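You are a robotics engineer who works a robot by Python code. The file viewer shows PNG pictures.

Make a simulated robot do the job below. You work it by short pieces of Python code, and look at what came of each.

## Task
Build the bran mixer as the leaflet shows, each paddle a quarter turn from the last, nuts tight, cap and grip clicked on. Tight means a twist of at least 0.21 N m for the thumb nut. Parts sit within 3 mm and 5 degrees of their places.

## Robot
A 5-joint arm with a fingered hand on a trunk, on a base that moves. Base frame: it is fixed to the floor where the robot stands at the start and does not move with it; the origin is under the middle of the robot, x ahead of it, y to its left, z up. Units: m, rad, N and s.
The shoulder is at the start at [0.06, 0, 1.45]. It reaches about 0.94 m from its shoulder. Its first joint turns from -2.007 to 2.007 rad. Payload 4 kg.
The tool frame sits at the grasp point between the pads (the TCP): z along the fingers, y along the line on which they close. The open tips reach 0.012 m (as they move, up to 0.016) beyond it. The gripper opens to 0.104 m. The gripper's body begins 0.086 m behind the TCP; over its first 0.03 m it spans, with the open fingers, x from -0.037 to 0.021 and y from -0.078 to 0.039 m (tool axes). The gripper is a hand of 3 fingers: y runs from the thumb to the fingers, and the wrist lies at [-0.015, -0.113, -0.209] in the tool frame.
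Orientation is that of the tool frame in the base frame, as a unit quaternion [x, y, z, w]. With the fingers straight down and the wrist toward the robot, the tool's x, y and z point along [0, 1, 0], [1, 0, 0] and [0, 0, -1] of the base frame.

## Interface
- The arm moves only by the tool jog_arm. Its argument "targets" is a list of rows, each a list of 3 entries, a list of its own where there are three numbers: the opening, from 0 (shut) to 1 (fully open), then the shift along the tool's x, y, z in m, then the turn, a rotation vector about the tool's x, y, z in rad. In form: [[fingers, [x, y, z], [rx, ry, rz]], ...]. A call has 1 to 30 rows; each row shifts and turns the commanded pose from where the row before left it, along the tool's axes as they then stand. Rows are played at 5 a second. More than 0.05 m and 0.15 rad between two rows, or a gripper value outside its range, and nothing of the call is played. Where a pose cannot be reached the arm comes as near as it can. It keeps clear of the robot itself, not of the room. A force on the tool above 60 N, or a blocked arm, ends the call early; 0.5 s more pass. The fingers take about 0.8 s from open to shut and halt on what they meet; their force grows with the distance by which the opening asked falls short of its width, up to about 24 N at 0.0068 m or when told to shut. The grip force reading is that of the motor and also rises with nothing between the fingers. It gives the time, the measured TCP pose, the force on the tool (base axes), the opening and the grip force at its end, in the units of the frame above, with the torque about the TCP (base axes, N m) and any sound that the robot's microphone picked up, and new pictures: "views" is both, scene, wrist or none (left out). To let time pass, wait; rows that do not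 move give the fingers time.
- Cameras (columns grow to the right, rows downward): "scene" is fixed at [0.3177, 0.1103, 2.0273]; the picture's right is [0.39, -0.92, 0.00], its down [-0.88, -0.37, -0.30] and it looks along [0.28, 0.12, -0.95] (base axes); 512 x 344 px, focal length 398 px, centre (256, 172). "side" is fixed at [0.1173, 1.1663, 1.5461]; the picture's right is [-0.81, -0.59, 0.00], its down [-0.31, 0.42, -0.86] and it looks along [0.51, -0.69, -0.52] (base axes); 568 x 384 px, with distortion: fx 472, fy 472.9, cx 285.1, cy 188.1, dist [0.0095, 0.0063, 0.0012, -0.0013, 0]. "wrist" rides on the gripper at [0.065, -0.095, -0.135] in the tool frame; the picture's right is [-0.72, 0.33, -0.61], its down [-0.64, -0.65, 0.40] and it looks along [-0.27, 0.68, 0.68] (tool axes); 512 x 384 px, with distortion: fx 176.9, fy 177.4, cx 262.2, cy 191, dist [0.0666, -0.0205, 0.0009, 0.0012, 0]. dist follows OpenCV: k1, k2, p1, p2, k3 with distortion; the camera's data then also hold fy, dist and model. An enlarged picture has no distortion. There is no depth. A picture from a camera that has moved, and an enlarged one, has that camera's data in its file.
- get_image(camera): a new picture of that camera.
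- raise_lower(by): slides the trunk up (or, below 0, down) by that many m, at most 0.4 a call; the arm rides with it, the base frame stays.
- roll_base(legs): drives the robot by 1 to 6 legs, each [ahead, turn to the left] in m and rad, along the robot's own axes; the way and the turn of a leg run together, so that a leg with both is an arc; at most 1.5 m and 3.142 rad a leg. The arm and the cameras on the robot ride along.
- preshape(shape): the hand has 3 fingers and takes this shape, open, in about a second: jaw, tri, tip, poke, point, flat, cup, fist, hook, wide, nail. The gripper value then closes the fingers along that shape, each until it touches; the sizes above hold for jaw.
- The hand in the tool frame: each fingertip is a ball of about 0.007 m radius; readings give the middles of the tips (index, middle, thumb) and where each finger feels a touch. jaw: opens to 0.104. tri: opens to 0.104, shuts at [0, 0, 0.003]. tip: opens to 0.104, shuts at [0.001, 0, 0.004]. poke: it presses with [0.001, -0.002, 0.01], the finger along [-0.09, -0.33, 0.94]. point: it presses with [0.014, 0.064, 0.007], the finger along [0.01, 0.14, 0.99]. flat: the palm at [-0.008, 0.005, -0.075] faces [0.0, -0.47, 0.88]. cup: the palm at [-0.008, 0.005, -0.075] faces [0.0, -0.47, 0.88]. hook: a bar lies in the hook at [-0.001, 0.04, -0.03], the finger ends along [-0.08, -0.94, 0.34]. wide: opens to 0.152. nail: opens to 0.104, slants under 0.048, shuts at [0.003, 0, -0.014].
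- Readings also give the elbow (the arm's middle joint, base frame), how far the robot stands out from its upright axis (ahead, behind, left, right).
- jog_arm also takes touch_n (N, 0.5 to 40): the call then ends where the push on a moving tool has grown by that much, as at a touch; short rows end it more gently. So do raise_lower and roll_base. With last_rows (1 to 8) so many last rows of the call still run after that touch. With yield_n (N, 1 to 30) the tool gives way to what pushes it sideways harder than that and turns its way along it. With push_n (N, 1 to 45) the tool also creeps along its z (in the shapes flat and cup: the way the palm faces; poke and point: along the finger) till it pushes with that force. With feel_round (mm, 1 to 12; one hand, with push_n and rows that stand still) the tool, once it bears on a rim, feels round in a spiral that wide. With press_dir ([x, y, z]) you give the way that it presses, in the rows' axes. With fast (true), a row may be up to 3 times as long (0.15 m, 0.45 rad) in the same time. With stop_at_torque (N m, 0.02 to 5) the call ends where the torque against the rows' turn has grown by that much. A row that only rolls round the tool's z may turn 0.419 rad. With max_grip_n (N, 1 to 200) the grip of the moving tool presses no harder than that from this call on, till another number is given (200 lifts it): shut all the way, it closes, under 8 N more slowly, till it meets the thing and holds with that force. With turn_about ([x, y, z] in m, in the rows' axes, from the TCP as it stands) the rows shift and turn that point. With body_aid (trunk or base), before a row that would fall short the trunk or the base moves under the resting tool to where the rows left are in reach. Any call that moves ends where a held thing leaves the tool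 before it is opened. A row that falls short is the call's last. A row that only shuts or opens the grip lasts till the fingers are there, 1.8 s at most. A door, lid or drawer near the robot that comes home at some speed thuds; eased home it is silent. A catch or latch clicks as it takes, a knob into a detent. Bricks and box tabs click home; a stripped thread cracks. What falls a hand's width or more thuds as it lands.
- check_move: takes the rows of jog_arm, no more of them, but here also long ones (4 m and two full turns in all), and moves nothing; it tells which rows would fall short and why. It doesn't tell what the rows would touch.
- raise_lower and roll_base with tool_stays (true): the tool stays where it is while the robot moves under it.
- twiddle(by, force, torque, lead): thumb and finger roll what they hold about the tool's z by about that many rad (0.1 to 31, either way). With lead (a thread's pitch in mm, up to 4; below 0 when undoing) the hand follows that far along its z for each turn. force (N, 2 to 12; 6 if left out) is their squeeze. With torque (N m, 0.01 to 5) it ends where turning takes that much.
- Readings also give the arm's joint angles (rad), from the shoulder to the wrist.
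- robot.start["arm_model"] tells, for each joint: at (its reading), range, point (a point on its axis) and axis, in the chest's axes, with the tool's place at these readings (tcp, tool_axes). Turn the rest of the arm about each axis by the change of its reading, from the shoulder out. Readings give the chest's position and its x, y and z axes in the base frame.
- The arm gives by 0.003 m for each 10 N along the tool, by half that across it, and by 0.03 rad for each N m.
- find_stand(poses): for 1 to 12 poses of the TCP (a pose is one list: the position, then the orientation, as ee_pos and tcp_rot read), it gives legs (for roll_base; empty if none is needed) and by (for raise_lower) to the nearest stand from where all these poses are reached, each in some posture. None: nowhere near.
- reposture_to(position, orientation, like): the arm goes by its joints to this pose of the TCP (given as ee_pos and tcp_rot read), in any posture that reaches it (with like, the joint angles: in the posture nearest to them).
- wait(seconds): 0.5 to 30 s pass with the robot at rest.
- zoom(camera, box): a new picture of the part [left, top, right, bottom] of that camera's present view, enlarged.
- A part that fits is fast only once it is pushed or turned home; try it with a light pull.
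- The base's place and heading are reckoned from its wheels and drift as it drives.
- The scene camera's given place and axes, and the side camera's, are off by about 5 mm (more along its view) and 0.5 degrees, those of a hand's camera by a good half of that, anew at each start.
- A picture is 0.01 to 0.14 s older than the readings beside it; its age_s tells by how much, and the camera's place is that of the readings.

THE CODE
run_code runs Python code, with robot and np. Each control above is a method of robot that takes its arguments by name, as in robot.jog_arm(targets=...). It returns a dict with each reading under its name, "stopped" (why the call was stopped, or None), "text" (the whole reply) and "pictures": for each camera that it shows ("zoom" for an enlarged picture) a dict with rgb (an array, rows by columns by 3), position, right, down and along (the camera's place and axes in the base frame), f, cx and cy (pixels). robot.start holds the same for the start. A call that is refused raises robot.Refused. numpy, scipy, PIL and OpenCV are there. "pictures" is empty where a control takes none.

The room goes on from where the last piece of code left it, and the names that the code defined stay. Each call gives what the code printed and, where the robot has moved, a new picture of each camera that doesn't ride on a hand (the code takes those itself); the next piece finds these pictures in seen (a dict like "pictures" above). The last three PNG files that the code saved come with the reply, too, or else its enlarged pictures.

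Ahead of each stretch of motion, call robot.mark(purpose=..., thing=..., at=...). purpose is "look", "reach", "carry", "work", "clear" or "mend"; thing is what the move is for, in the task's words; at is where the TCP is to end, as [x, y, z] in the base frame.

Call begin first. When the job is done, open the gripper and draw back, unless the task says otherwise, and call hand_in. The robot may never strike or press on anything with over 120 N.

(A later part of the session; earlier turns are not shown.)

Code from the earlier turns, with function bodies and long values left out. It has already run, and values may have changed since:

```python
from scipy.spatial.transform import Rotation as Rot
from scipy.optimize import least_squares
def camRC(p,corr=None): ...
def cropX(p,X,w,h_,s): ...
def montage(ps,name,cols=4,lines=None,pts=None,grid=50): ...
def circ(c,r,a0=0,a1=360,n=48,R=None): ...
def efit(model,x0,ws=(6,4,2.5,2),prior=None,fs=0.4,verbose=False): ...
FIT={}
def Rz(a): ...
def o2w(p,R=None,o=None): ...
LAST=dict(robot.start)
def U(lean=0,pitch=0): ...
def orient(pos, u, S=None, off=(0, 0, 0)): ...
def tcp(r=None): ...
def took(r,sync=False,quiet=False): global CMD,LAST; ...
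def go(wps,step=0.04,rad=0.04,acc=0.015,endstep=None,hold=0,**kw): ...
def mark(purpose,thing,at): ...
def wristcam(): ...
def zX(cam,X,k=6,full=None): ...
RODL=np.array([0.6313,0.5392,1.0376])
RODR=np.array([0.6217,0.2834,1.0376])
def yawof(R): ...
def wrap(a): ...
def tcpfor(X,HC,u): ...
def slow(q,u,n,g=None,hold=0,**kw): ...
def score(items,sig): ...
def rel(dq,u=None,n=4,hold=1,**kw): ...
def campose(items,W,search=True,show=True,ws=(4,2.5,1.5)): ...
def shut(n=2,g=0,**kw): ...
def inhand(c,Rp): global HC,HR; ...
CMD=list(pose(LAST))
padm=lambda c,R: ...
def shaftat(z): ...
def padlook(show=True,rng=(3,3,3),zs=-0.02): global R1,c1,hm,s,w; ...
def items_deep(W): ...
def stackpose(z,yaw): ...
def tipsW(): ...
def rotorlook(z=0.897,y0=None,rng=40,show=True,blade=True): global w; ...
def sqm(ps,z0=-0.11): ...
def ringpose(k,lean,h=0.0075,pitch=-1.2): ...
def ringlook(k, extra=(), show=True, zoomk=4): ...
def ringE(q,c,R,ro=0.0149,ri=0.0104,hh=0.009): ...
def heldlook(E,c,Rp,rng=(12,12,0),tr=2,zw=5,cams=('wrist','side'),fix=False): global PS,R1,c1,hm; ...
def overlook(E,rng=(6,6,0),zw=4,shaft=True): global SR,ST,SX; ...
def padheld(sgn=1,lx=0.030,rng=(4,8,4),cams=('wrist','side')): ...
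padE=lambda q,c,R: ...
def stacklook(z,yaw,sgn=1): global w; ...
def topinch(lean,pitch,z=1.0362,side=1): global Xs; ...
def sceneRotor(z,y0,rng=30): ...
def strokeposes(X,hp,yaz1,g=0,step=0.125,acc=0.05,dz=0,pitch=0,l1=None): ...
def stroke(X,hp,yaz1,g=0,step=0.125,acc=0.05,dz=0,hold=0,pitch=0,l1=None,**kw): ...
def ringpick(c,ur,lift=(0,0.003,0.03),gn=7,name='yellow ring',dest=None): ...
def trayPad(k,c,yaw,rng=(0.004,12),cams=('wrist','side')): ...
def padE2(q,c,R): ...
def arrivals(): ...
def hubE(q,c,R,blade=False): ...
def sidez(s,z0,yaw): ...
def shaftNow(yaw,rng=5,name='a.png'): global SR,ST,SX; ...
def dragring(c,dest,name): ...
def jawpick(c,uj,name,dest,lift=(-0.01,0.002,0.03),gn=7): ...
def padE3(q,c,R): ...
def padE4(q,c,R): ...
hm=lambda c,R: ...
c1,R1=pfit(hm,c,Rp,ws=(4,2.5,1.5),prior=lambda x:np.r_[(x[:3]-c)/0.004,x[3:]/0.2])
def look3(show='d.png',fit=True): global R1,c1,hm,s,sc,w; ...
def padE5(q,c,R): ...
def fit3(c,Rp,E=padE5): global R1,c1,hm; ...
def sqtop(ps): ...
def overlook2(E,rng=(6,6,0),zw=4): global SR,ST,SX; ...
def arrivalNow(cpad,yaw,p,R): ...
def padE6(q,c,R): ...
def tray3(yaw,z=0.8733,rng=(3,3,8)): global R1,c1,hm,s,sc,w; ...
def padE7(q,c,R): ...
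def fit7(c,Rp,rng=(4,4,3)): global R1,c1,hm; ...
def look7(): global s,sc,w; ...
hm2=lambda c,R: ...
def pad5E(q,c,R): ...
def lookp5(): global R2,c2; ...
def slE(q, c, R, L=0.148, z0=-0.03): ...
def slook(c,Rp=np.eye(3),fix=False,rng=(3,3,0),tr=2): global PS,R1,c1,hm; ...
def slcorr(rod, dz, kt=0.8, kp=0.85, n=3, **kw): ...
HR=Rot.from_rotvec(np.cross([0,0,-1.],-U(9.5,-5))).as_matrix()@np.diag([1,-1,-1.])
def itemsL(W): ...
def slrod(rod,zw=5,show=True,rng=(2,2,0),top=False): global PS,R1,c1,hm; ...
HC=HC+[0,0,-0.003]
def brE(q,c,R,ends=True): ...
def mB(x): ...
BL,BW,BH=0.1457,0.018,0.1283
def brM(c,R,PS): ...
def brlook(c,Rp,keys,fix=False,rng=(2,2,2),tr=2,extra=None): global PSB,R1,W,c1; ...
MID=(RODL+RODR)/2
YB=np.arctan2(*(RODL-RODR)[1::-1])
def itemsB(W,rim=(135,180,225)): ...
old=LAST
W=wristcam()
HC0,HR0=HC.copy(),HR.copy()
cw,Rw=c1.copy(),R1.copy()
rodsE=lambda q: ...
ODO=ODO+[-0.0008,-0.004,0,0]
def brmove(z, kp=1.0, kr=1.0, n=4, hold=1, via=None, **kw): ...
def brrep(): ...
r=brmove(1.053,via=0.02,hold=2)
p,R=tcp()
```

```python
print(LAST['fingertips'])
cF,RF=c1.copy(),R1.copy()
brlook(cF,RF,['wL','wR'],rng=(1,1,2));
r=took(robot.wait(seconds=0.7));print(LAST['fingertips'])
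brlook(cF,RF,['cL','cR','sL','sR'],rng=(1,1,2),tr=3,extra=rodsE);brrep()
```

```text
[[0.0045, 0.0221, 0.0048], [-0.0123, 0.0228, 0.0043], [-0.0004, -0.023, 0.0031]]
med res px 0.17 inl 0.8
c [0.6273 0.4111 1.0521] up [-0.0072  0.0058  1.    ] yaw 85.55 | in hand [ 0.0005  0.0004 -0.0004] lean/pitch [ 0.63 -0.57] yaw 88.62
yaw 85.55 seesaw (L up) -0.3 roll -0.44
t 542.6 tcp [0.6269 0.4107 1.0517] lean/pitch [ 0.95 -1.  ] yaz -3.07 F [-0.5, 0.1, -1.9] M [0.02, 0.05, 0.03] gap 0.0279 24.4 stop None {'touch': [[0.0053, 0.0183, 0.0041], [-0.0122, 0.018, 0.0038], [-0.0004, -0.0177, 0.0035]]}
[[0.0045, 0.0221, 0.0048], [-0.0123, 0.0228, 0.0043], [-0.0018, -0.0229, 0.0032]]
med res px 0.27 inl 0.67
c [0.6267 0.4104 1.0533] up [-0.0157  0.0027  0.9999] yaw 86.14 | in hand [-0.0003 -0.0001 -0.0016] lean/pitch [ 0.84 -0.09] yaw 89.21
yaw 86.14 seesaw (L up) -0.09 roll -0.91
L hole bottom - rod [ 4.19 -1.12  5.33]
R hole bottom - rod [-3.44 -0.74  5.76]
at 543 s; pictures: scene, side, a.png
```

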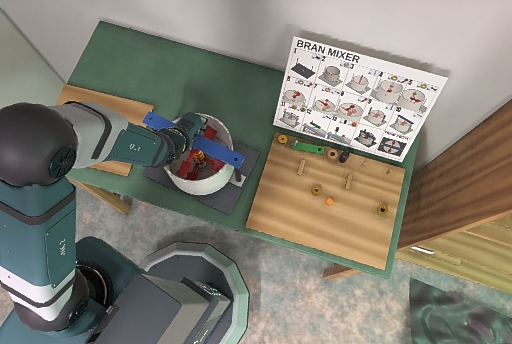

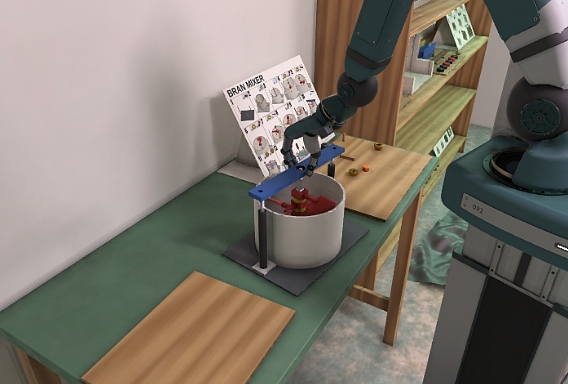

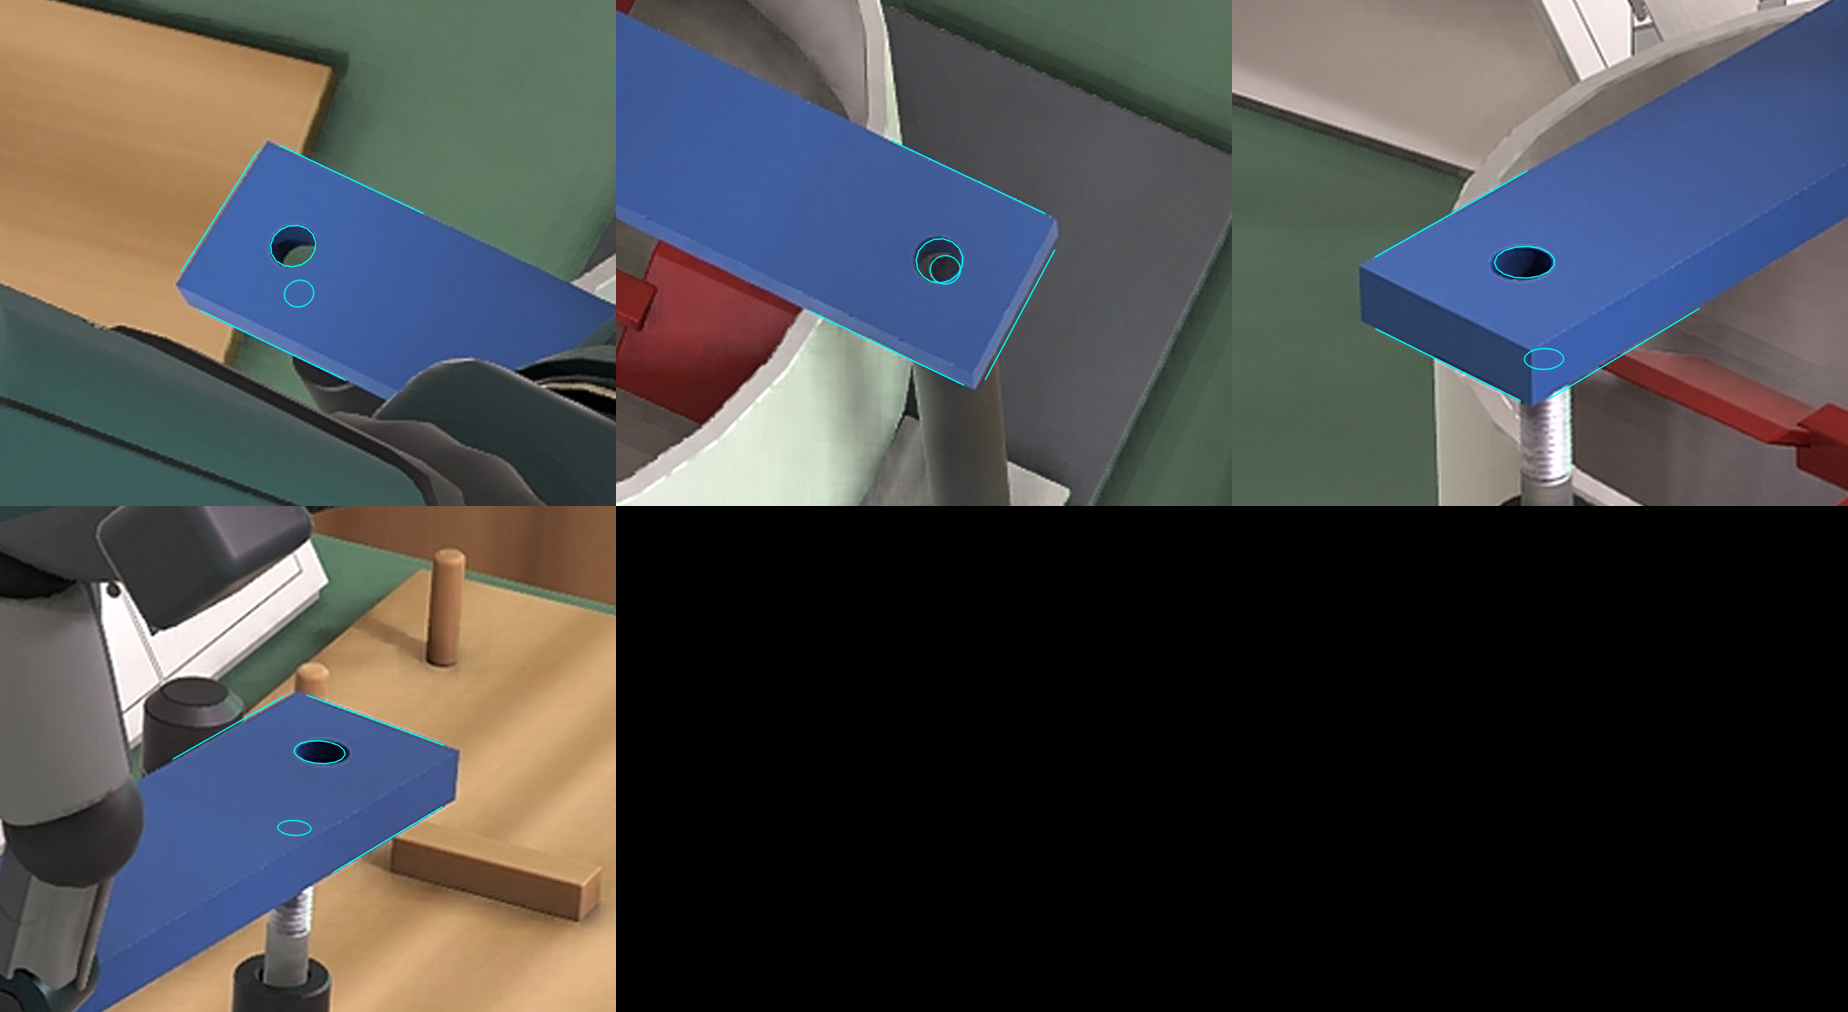

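```python
def holeW(s_=1,X=None):
    # end hole as the wrist camera sees it, at its known height
    W_=wristcam();X=c1+R1@[s_*BH,0,0] if X is None else X;q=zX('wrist',X,5,W_)
    E=lambda x:circ([x[0],x[1],X[2]],0.0046,n=24);g=np.arange(-0.006,0.0061,0.001)
    G=max([(score([(q,E([X[0]+a,X[1]+b]),1)],2),a,b) for a in g for b in g])
    return efit(lambda x:[(q,E(x))],[X[0]+G[1],X[1]+G[2]],ws=(3,2))
for i in range(7):
    r=took(robot.wait(seconds=0.5),quiet=True);h=holeW();print(r['t'],((h-RODL[:2])*1000).round(2),r['fingertips'],r['finger_force'])
```

```text
543.1 [ 1.02 -0.88] [[0.0045, 0.0221, 0.0048], [-0.0123, 0.0228, 0.0043], [-0.0018, -0.0229, 0.0032]] 24.1
543.6 [ 1.02 -0.88] [[0.0045, 0.0221, 0.0048], [-0.0123, 0.0228, 0.0043], [-0.0018, -0.0229, 0.0032]] 24.1
544.1 [ 1.03 -0.88] [[0.0045, 0.0221, 0.0048], [-0.0123, 0.0228, 0.0043], [-0.0018, -0.0229, 0.0032]] 24.0
544.6 [ 1.02 -0.88] [[0.0045, 0.0221, 0.0048], [-0.0123, 0.0228, 0.0043], [-0.0018, -0.0229, 0.0032]] 24.4
545.2 [ 1.02 -0.88] [[0.0045, 0.0221, 0.0048], [-0.0123, 0.0228, 0.0043], [-0.0018, -0.0229, 0.0032]] 24.3
545.7 [ 1.02 -0.88] [[0.0045, 0.0221, 0.0048], [-0.0123, 0.0228, 0.0043], [-0.0018, -0.0229, 0.0032]] 23.8
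546.2 [ 1.02 -0.88] [[0.0045, 0.0221, 0.0048], [-0.0123, 0.0228, 0.0043], [-0.0018, -0.0229, 0.0032]] 24.3
at 546 s; pictures: scene, side, 1778_zoom.png, 1781_zoom.png, 1784_zoom.png
```

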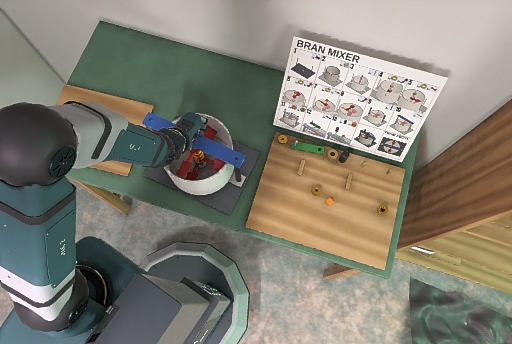

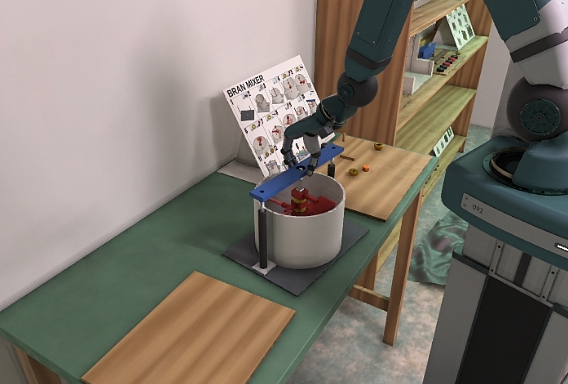

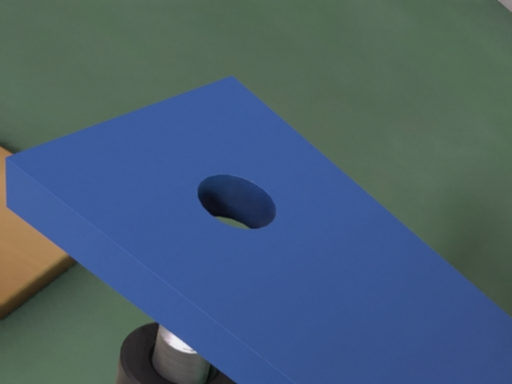

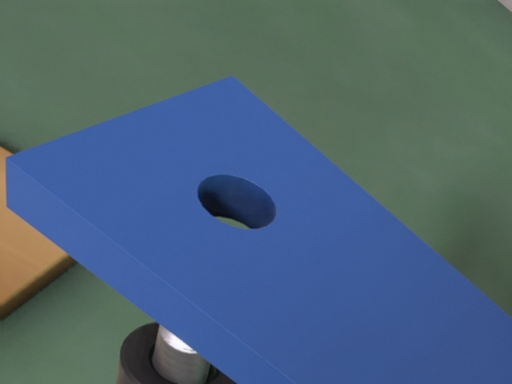

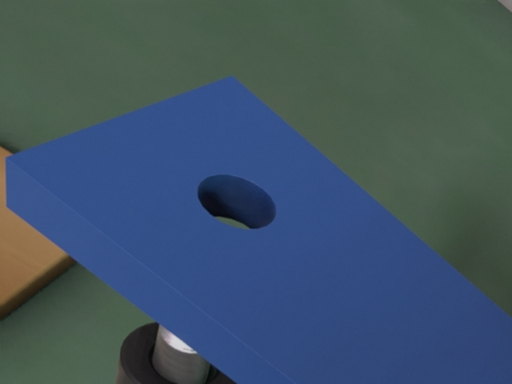

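```python
brlook(cF,Rz(np.radians(87.4)),['cL','cR','sL','sR'],rng=(1,1,1),tr=3,extra=rodsE);brrep()
```

```text
med res px 0.15 inl 0.81
c [0.6267 0.4101 1.0533] up [-0.0018  0.005   1.    ] yaw 87.18 | in hand [-0.0007 -0.0001 -0.0016] lean/pitch [ 0.66 -0.88] yaw 90.25
yaw 87.18 seesaw (L up) -0.28 roll -0.12
L hole bottom - rod [ 1.68 -1.27  4.88]
R hole bottom - rod [-1.31 -1.16  6.14]
at 546 s; pictures: a.png
```

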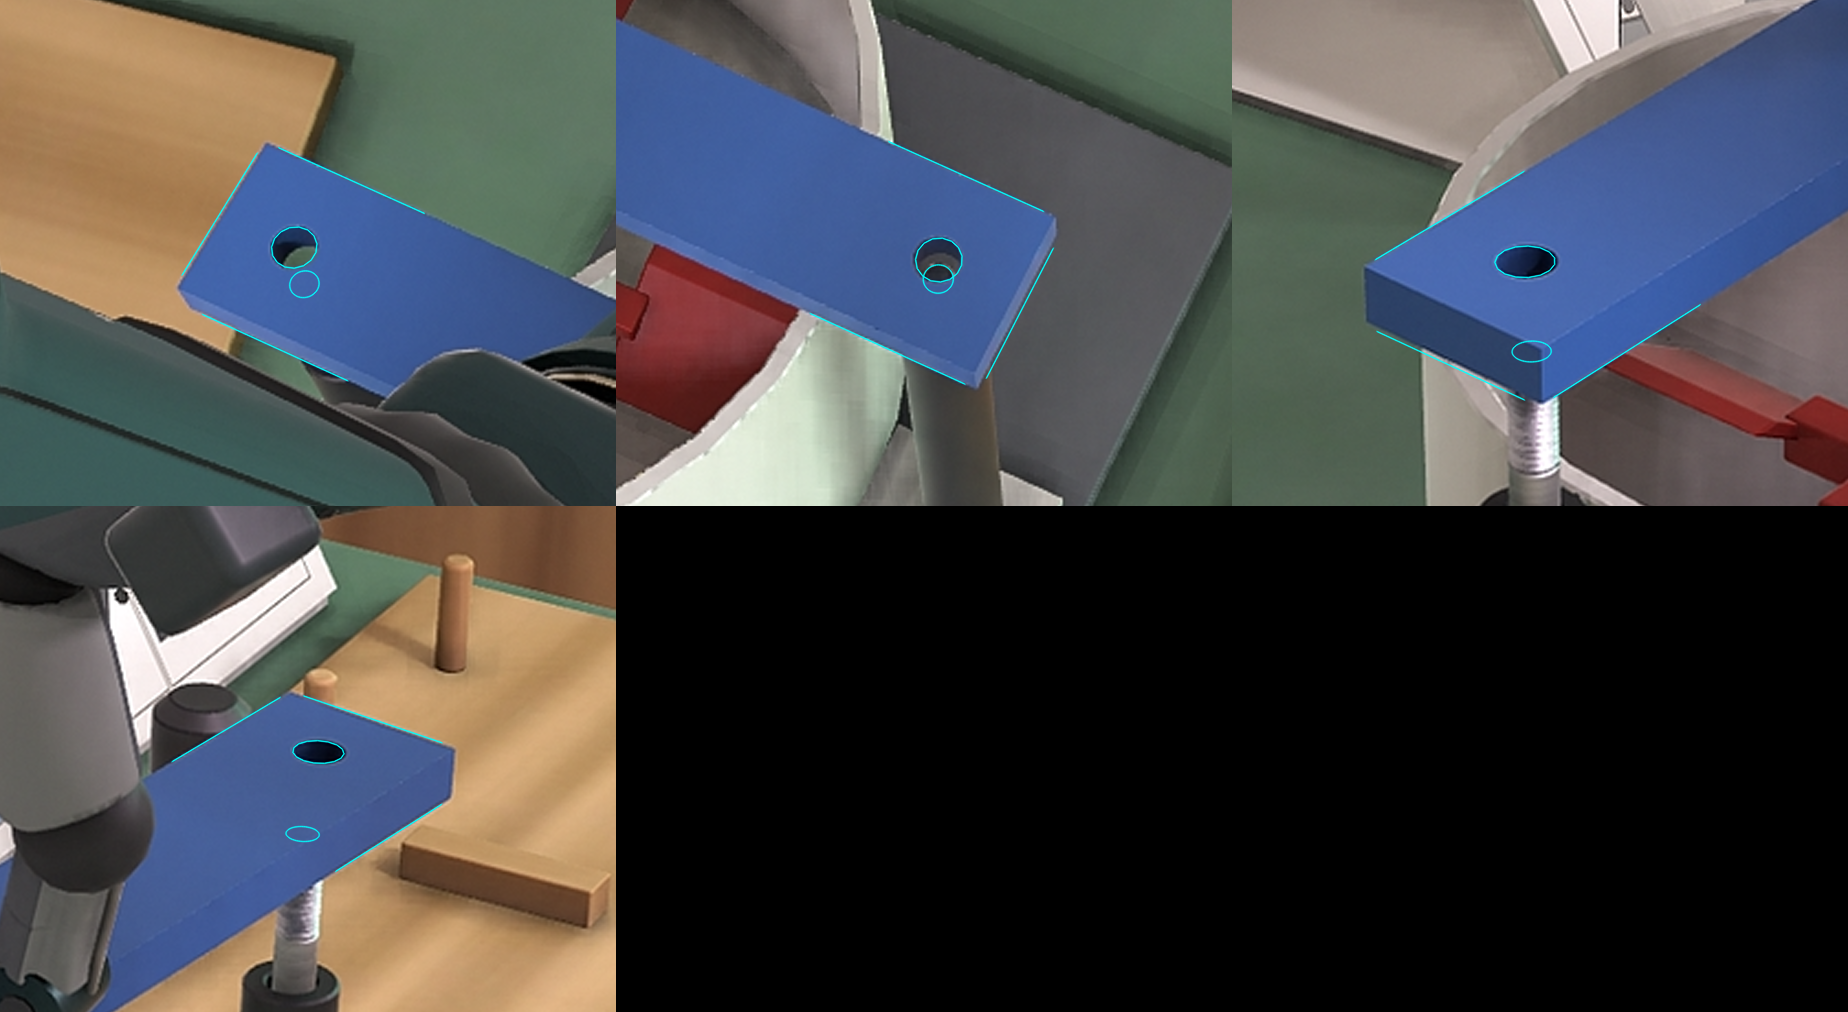

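```python
r=brmove(1.0512,kp=0.8,kr=0.9,n=3,hold=2)
r=took(robot.wait(seconds=0.6),quiet=True)
p,R=tcp();brlook(p+R@HC,R@HR,['cL','cR','sL','sR'],rng=(1,1,2),tr=3,extra=rodsE);brrep();print(LAST['fingertips'])
```

```text
lean/pitch [ 1.1001 -1.2511] -> [ 1.4402 -1.1452] seesaw -0.621686504627401
t 547.2 tcp [0.6251 0.4133 1.0499] lean/pitch [ 1.19 -1.08] yaz -2.58 F [-0.6, 0.2, -2.5] M [0.02, 0.01, 0.0] gap 0.0279 24.1 stop None {'touch': [[0.0048, 0.0179, 0.0041], [-0.0115, 0.0179, 0.0041], [-0.0018, -0.0181, 0.0037]]}
med res px 0.18 inl 0.8
c [0.6261 0.4119 1.0508] up [-0.0002  0.0079  1.    ] yaw 87.63 | in hand [-0.0014  0.0011 -0.0009] lean/pitch [ 0.74 -1.05] yaw 90.21
yaw 87.63 seesaw (L up) -0.45 roll -0.03
L hole bottom - rod [0.06 0.51 2.03]
R hole bottom - rod [-0.94  0.54  4.05]
[[0.0045, 0.0221, 0.0048], [-0.0123, 0.0228, 0.0043], [-0.0018, -0.0229, 0.0032]]
at 548 s; pictures: scene, side, a.png
```

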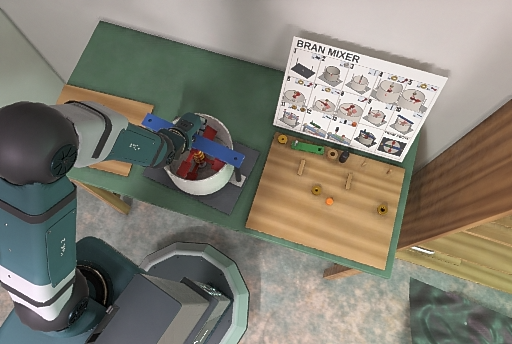

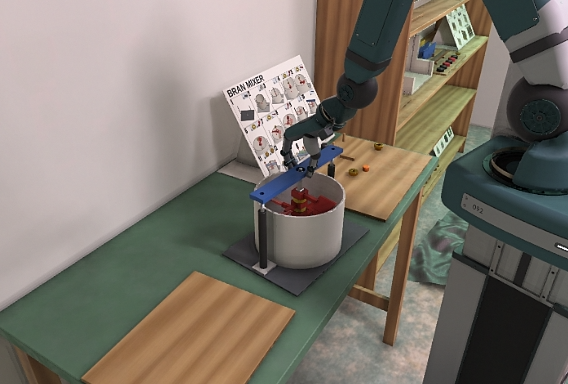

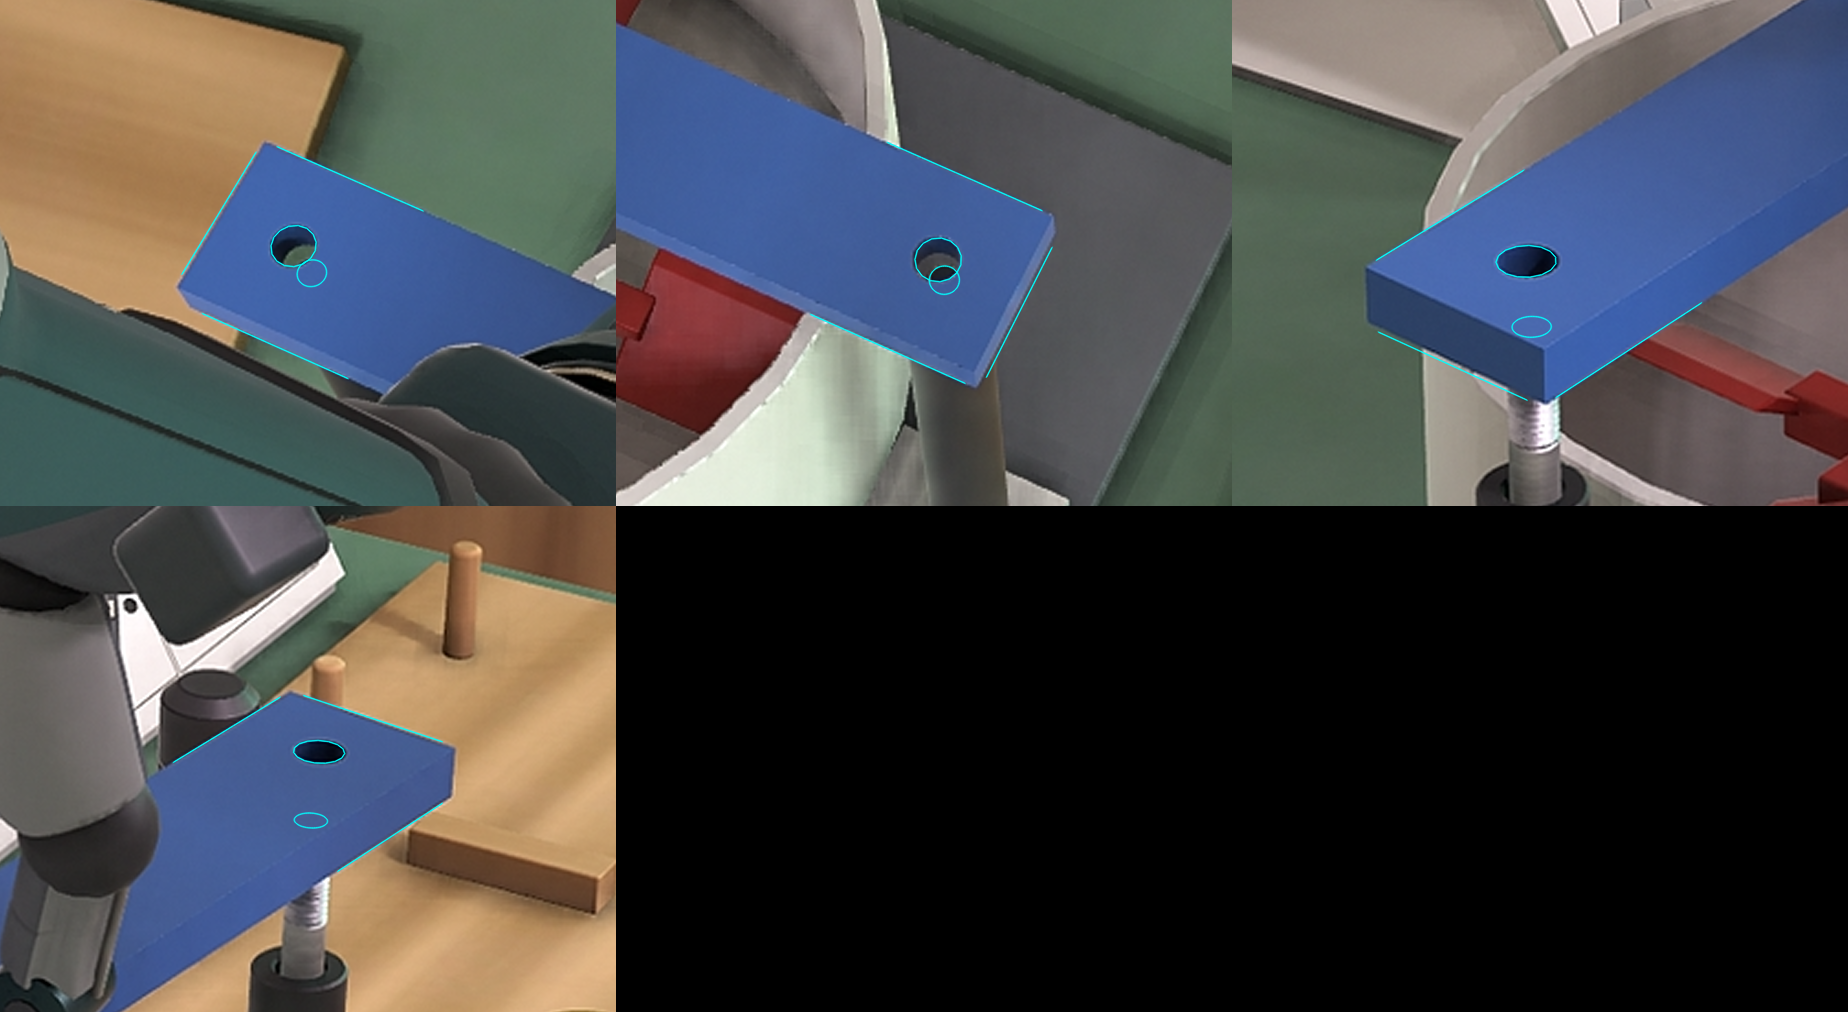

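```python
r=rel([0.0003,-0.0002,-0.010],n=6,hold=0,touch_n=3)
p,R=tcp();brlook(p+R@HC,R@HR,['cL','cR','sL','sR'],rng=(2,2,1),tr=3,extra=rodsE);brrep();print(LAST['fingertips'])
```

```text
t 549.4 tcp [0.6262 0.4138 1.0397] lean/pitch [ 1.27 -1.  ] yaz -2.58 F [0.2, -0.6, -2.2] M [-0.01, 0.02, 0.0] gap 0.0279 24.3 stop None {'touch': [[0.0053, 0.0177, 0.004], [-0.0118, 0.0175, 0.0037], [-0.0005, -0.0182, 0.0037]]}
med res px 0.16 inl 0.8
c [0.6259 0.4119 1.0407] up [-0.0021  0.0088  1.    ] yaw 87.77 | in hand [-0.002  -0.0002 -0.001 ] lean/pitch [ 0.77 -0.86] yaw 90.36
yaw 87.77 seesaw (L up) -0.5 roll -0.14
L hole bottom - rod [-0.41  0.47 -8.19]
R hole bottom - rod [-0.75  0.47 -5.96]
[[0.0045, 0.0221, 0.0048], [-0.0123, 0.0228, 0.0043], [-0.0018, -0.0229, 0.0032]]
at 549 s; pictures: scene, side, a.png
```

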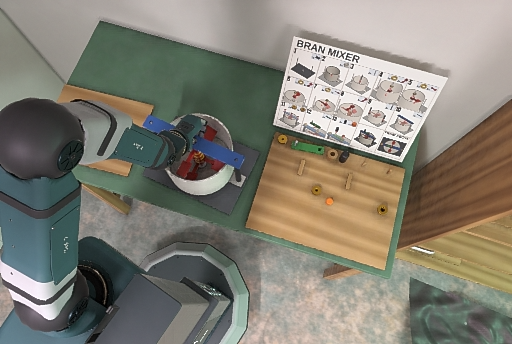

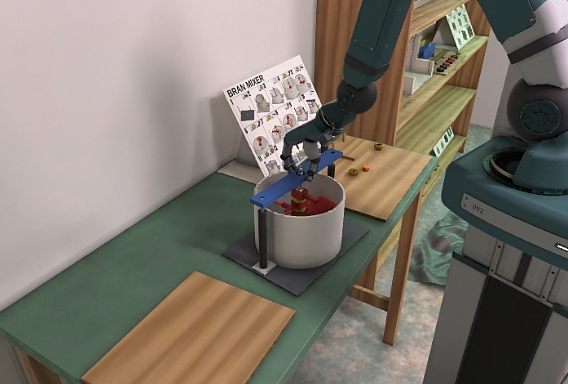

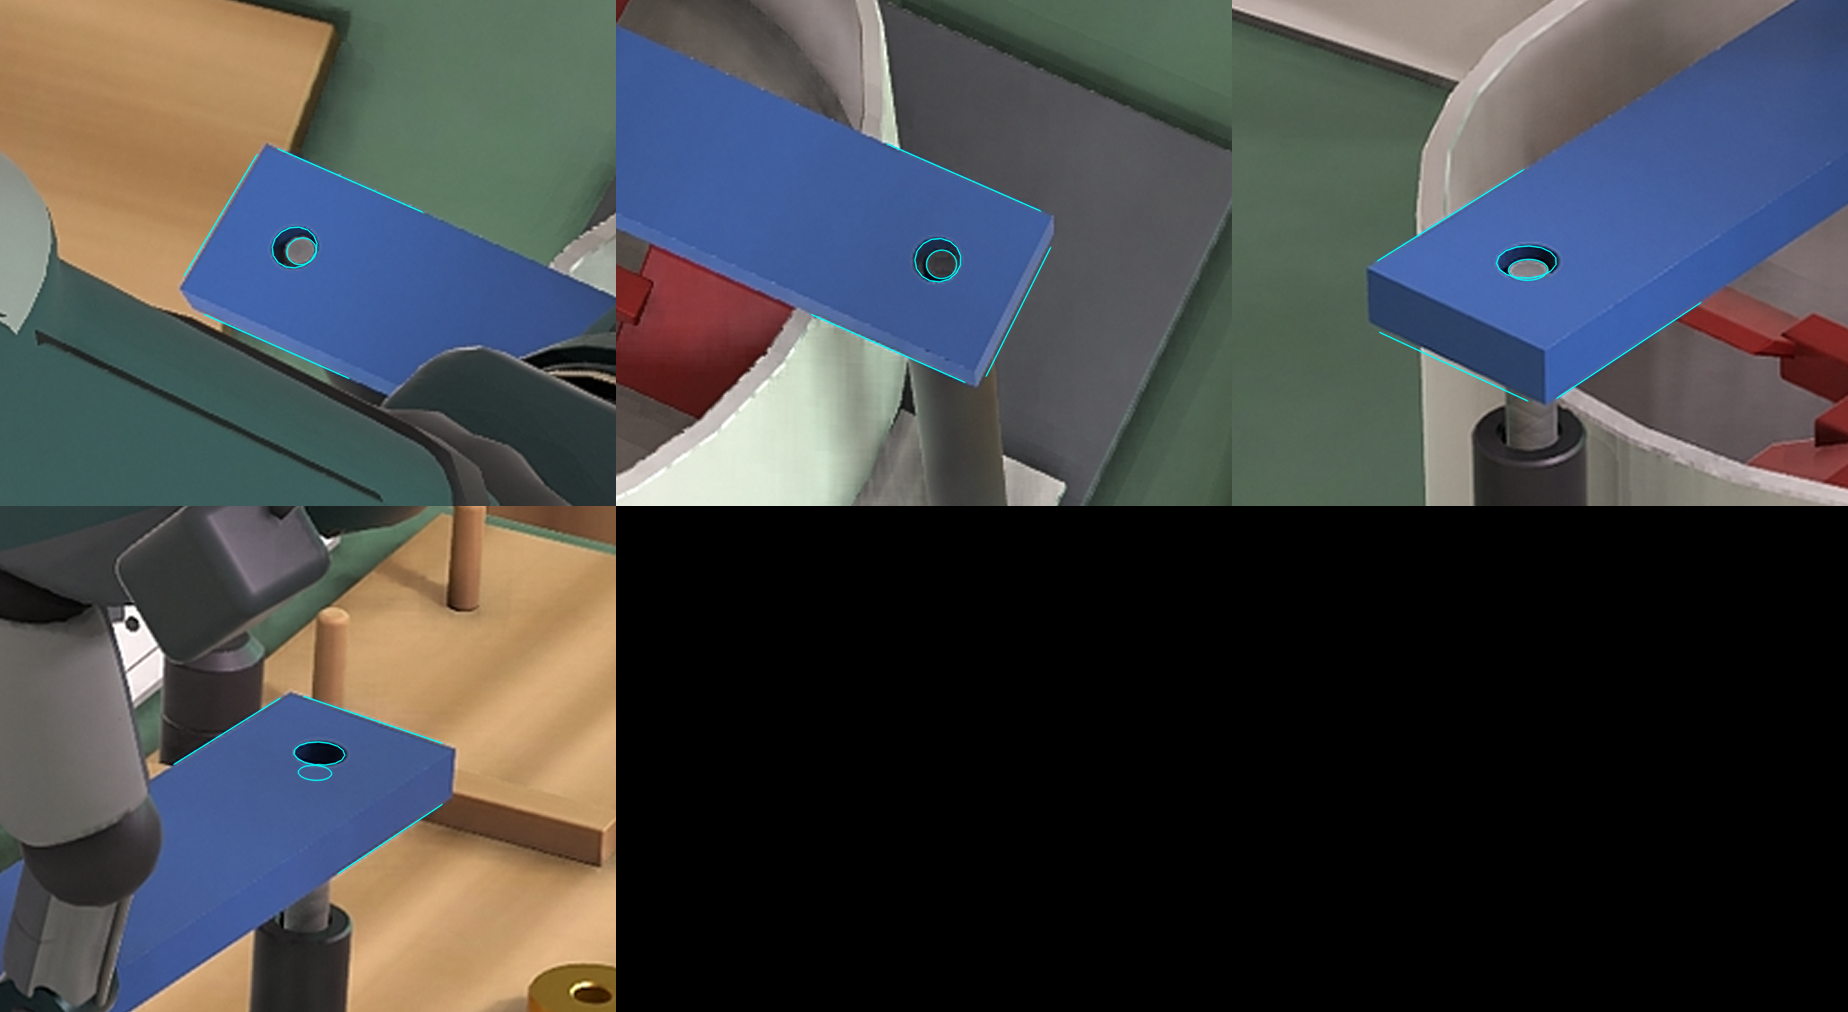

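```python
r=rel([0.0003,-0.0003,-0.027],n=6,hold=0,touch_n=5)
p,R=tcp();brlook(p+R@HC,R@HR,['cL','cR','sL','sR'],rng=(2,2,1),tr=3,extra=rodsE);brrep();print(LAST['fingertips'])
```

```text
t 551.2 tcp [0.6273 0.4112 1.021 ] lean/pitch [ 1.27 -1.  ] yaz -2.58 F [-0.3, 0.4, -2.2] M [-0.01, 0.01, -0.02] gap 0.0282 23.8 stop stopped in row 5: the force on the tool changed by as much as was asked; the commanded pose now lies on the row's line, as far along as the tool got {'touch': [[0.0047, 0.0178, 0.004], [-0.0123, 0.0184, 0.0042], [-0.0009, -0.0186, 0.0028]]}
med res px 0.19 inl 0.73
c [0.626  0.4114 1.0226] up [0.0012 0.0075 1.    ] yaw 87.88 | in hand [ 0.0001 -0.0013 -0.0016] lean/pitch [ 0.84 -1.05] yaw 90.46
yaw 87.88 seesaw (L up) -0.43 roll 0.05
L hole bottom - rod [ -0.61  -0.01 -26.22]
R hole bottom - rod [ -0.49  -0.02 -24.28]
[[0.0045, 0.0221, 0.0048], [-0.0123, 0.0228, 0.0043], [-0.0018, -0.0229, 0.0032]]
at 551 s; pictures: scene, side, a.png
```

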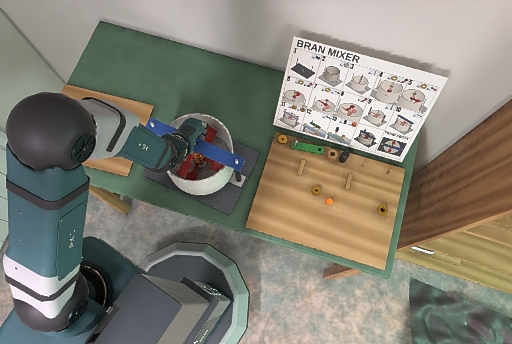

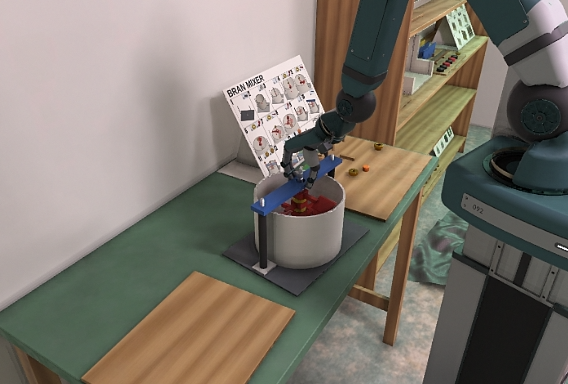

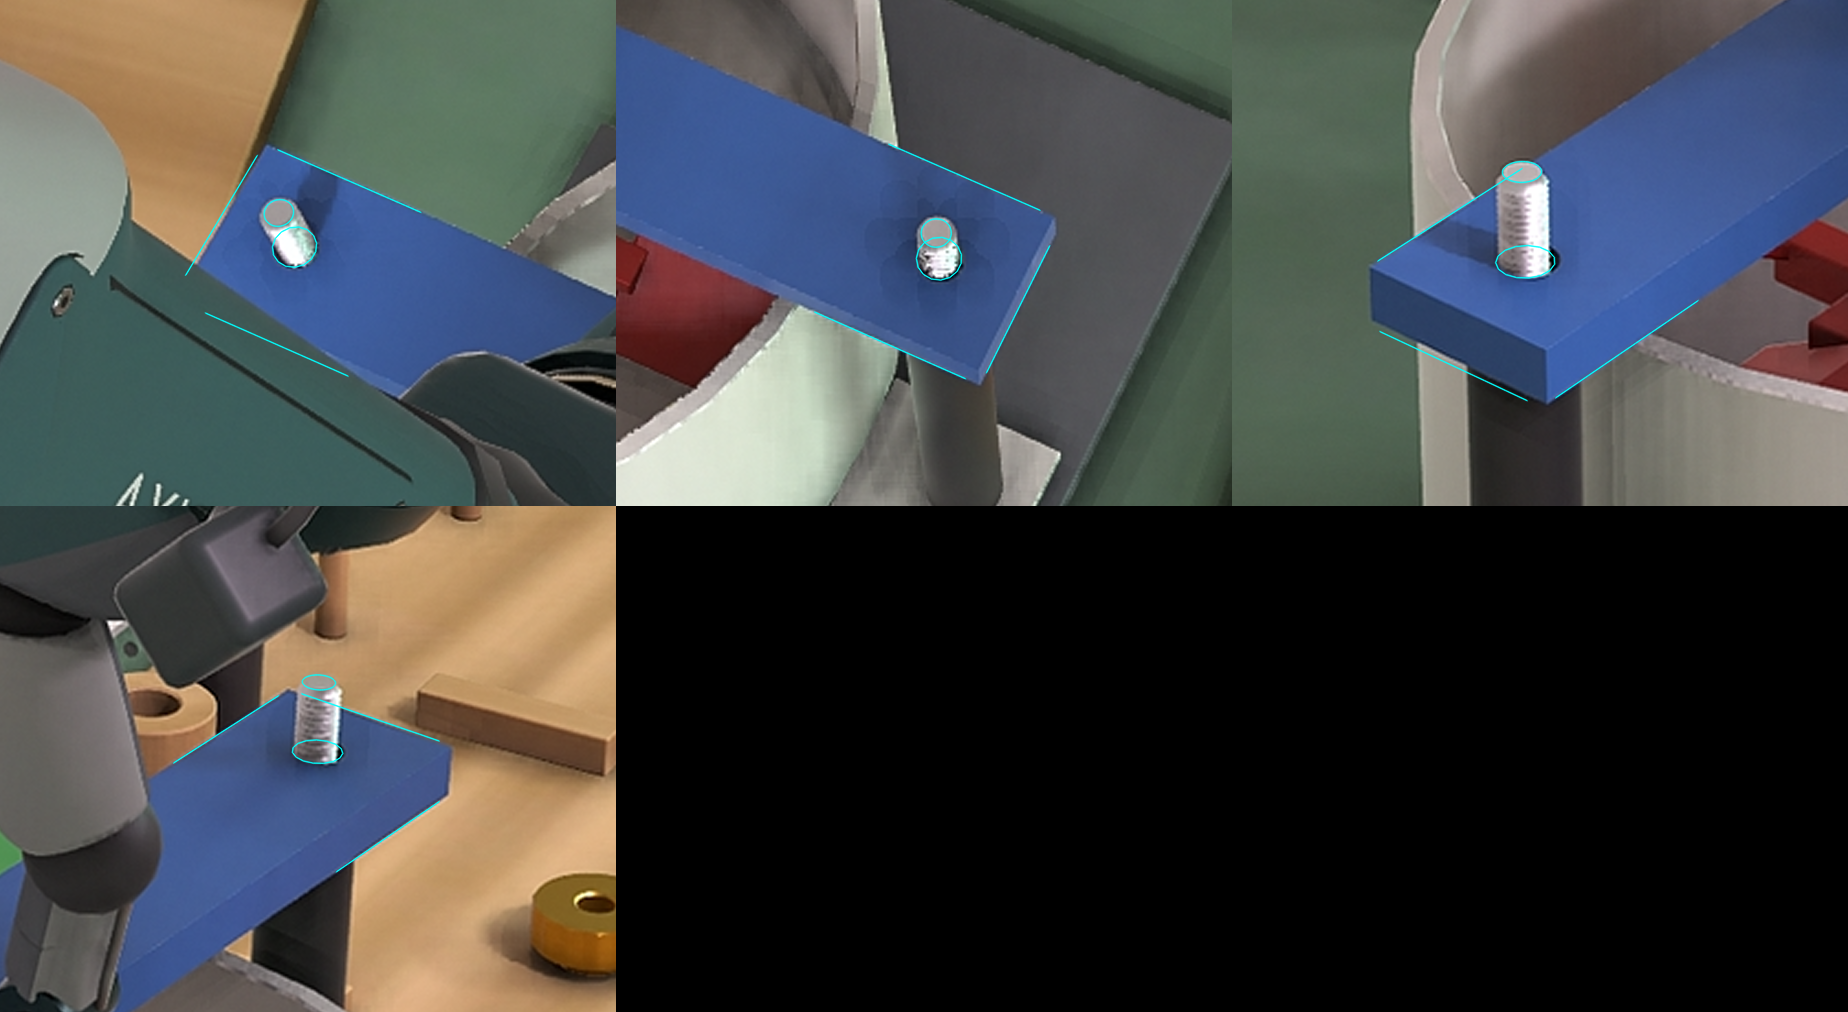

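```python
r=rel([0.0005,0,-0.008],n=4,hold=0,touch_n=6)
p,R=tcp();brlook(p+R@HC,R@HR,['cL','cR','sL','sR'],rng=(2,2,1),tr=3,extra=rodsE);brrep();print(LAST['fingertips'])
```

```text
t 552.7 tcp [0.6268 0.4111 1.0156] lean/pitch [ 1.27 -1.  ] yaz -2.58 F [0.1, 0.9, -1.8] M [0.01, 0.01, -0.02] gap 0.0287 23.9 stop stopped in row 4: the force on the tool changed by as much as was asked; the commanded pose now lies on the row's line, as far along as the tool got {'touch': [[0.0055, 0.0179, 0.0041], [-0.0114, 0.0184, 0.0036], [-0.002, -0.0183, 0.0026]]}
med res px 0.26 inl 0.68
c [0.6259 0.4114 1.018 ] up [ 0.0072 -0.0033  1.    ] yaw 87.8 | in hand [ 0.0002 -0.0009 -0.0025] lean/pitch [ 1.45 -1.42] yaw 90.39
yaw 87.8 seesaw (L up) 0.17 roll 0.42
L hole bottom - rod [ -0.6    0.14 -29.37]
R hole bottom - rod [ -0.81   0.13 -30.15]
[[0.0045, 0.0221, 0.0048], [-0.0106, 0.0219, 0.0037], [-0.0018, -0.0229, 0.0032]]
at 553 s; pictures: scene, side, a.png
```

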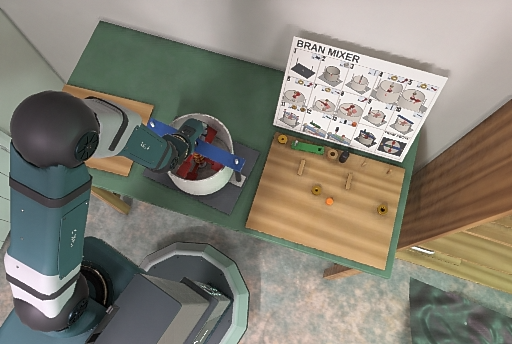

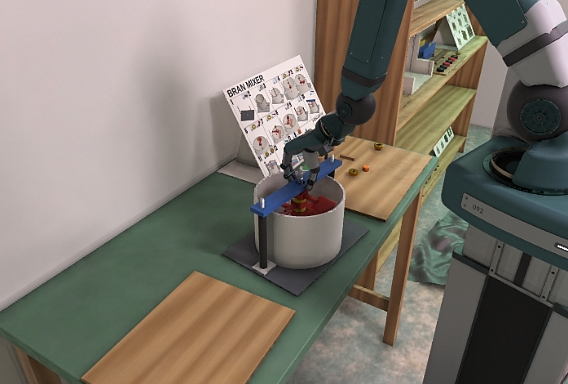

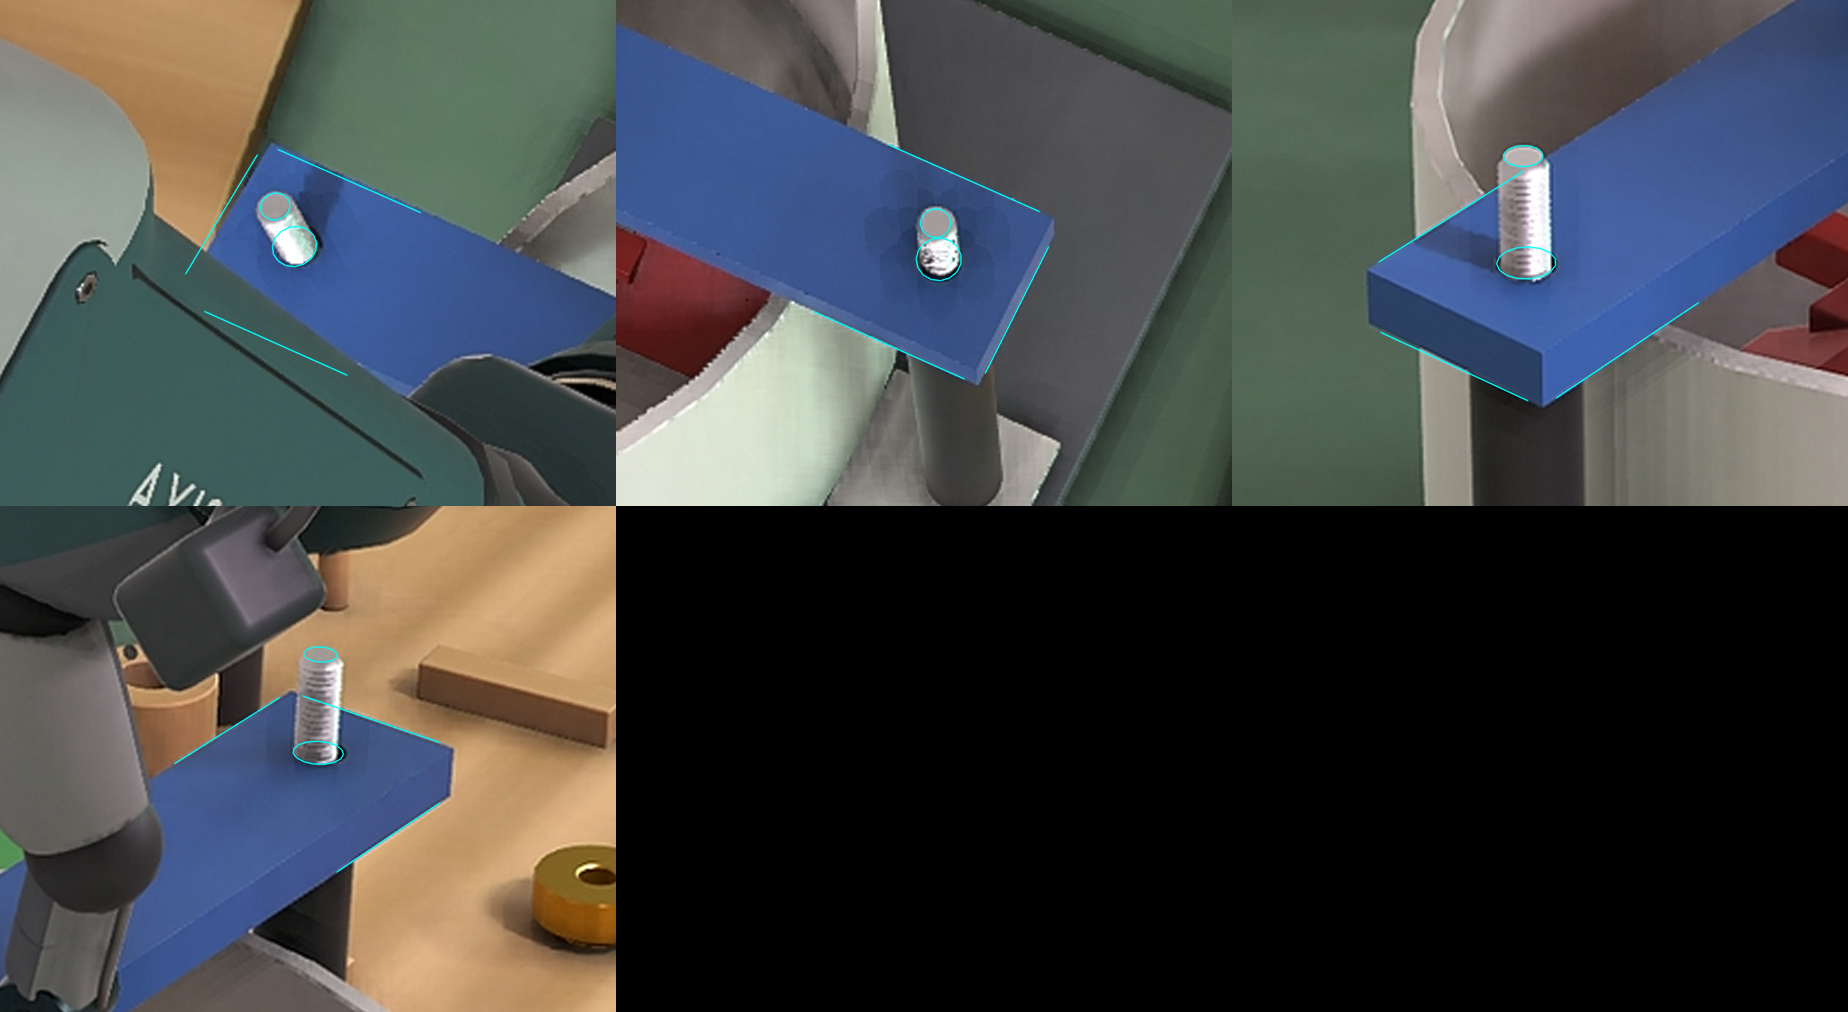

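```python
p0=o2w(*CMD)[0]
mark('clear','bridge',(p0[0],p0[1],1.09))
r=shut(1,g=0.45)
brlook(np.array([0.626,0.4114,1.017]),Rz(YB),['wL','cR','sL','sR'],rng=(1,1,1),tr=1,extra=rodsE);brrep()
s1=zX('side',RODL-[0,0,0.01],6);n1=zX('side',FIT['nut2'][:3],6);n2=zX('scene',FIT['nut2'][:3],6);n3=zX('side',FIT['bush'][:3],6)
W=wristcam();w1=zX('wrist',RODL-[0,0,0.01],6,W)
montage([cropX(s1,RODL-[0,0,0.01],120,120,5),cropX(w1,RODL-[0,0,0.01],240,240,2.5),cropX(n1,FIT['nut2'][:3],100,100,6),cropX(n2,FIT['nut2'][:3],100,100,6),cropX(n3,FIT['bush'][:3],100,100,6)],'b.png',cols=3,grid=0)
```

```text
t 553.9 tcp [0.6269 0.4111 1.0155] lean/pitch [ 1.27 -1.  ] yaz -2.58 F [-0.2, 0.3, 0.6] M [-0.04, 0.03, 0.02] gap 0.0474 0.1 stop None {}
med res px 0.21 inl 0.71
c [0.6267 0.4108 1.0174] up [0.0094 0.0013 1.    ] yaw 87.5 | in hand [-0.0004 -0.0001 -0.0019] lean/pitch [ 1.17 -1.53] yaw 90.09
yaw 87.5 seesaw (L up) -0.1 roll 0.53
L hole bottom - rod [  0.87  -0.57 -30.67]
R hole bottom - rod [ -0.68  -0.53 -30.22]
at 554 s; pictures: scene, side, a.png, b.png
```

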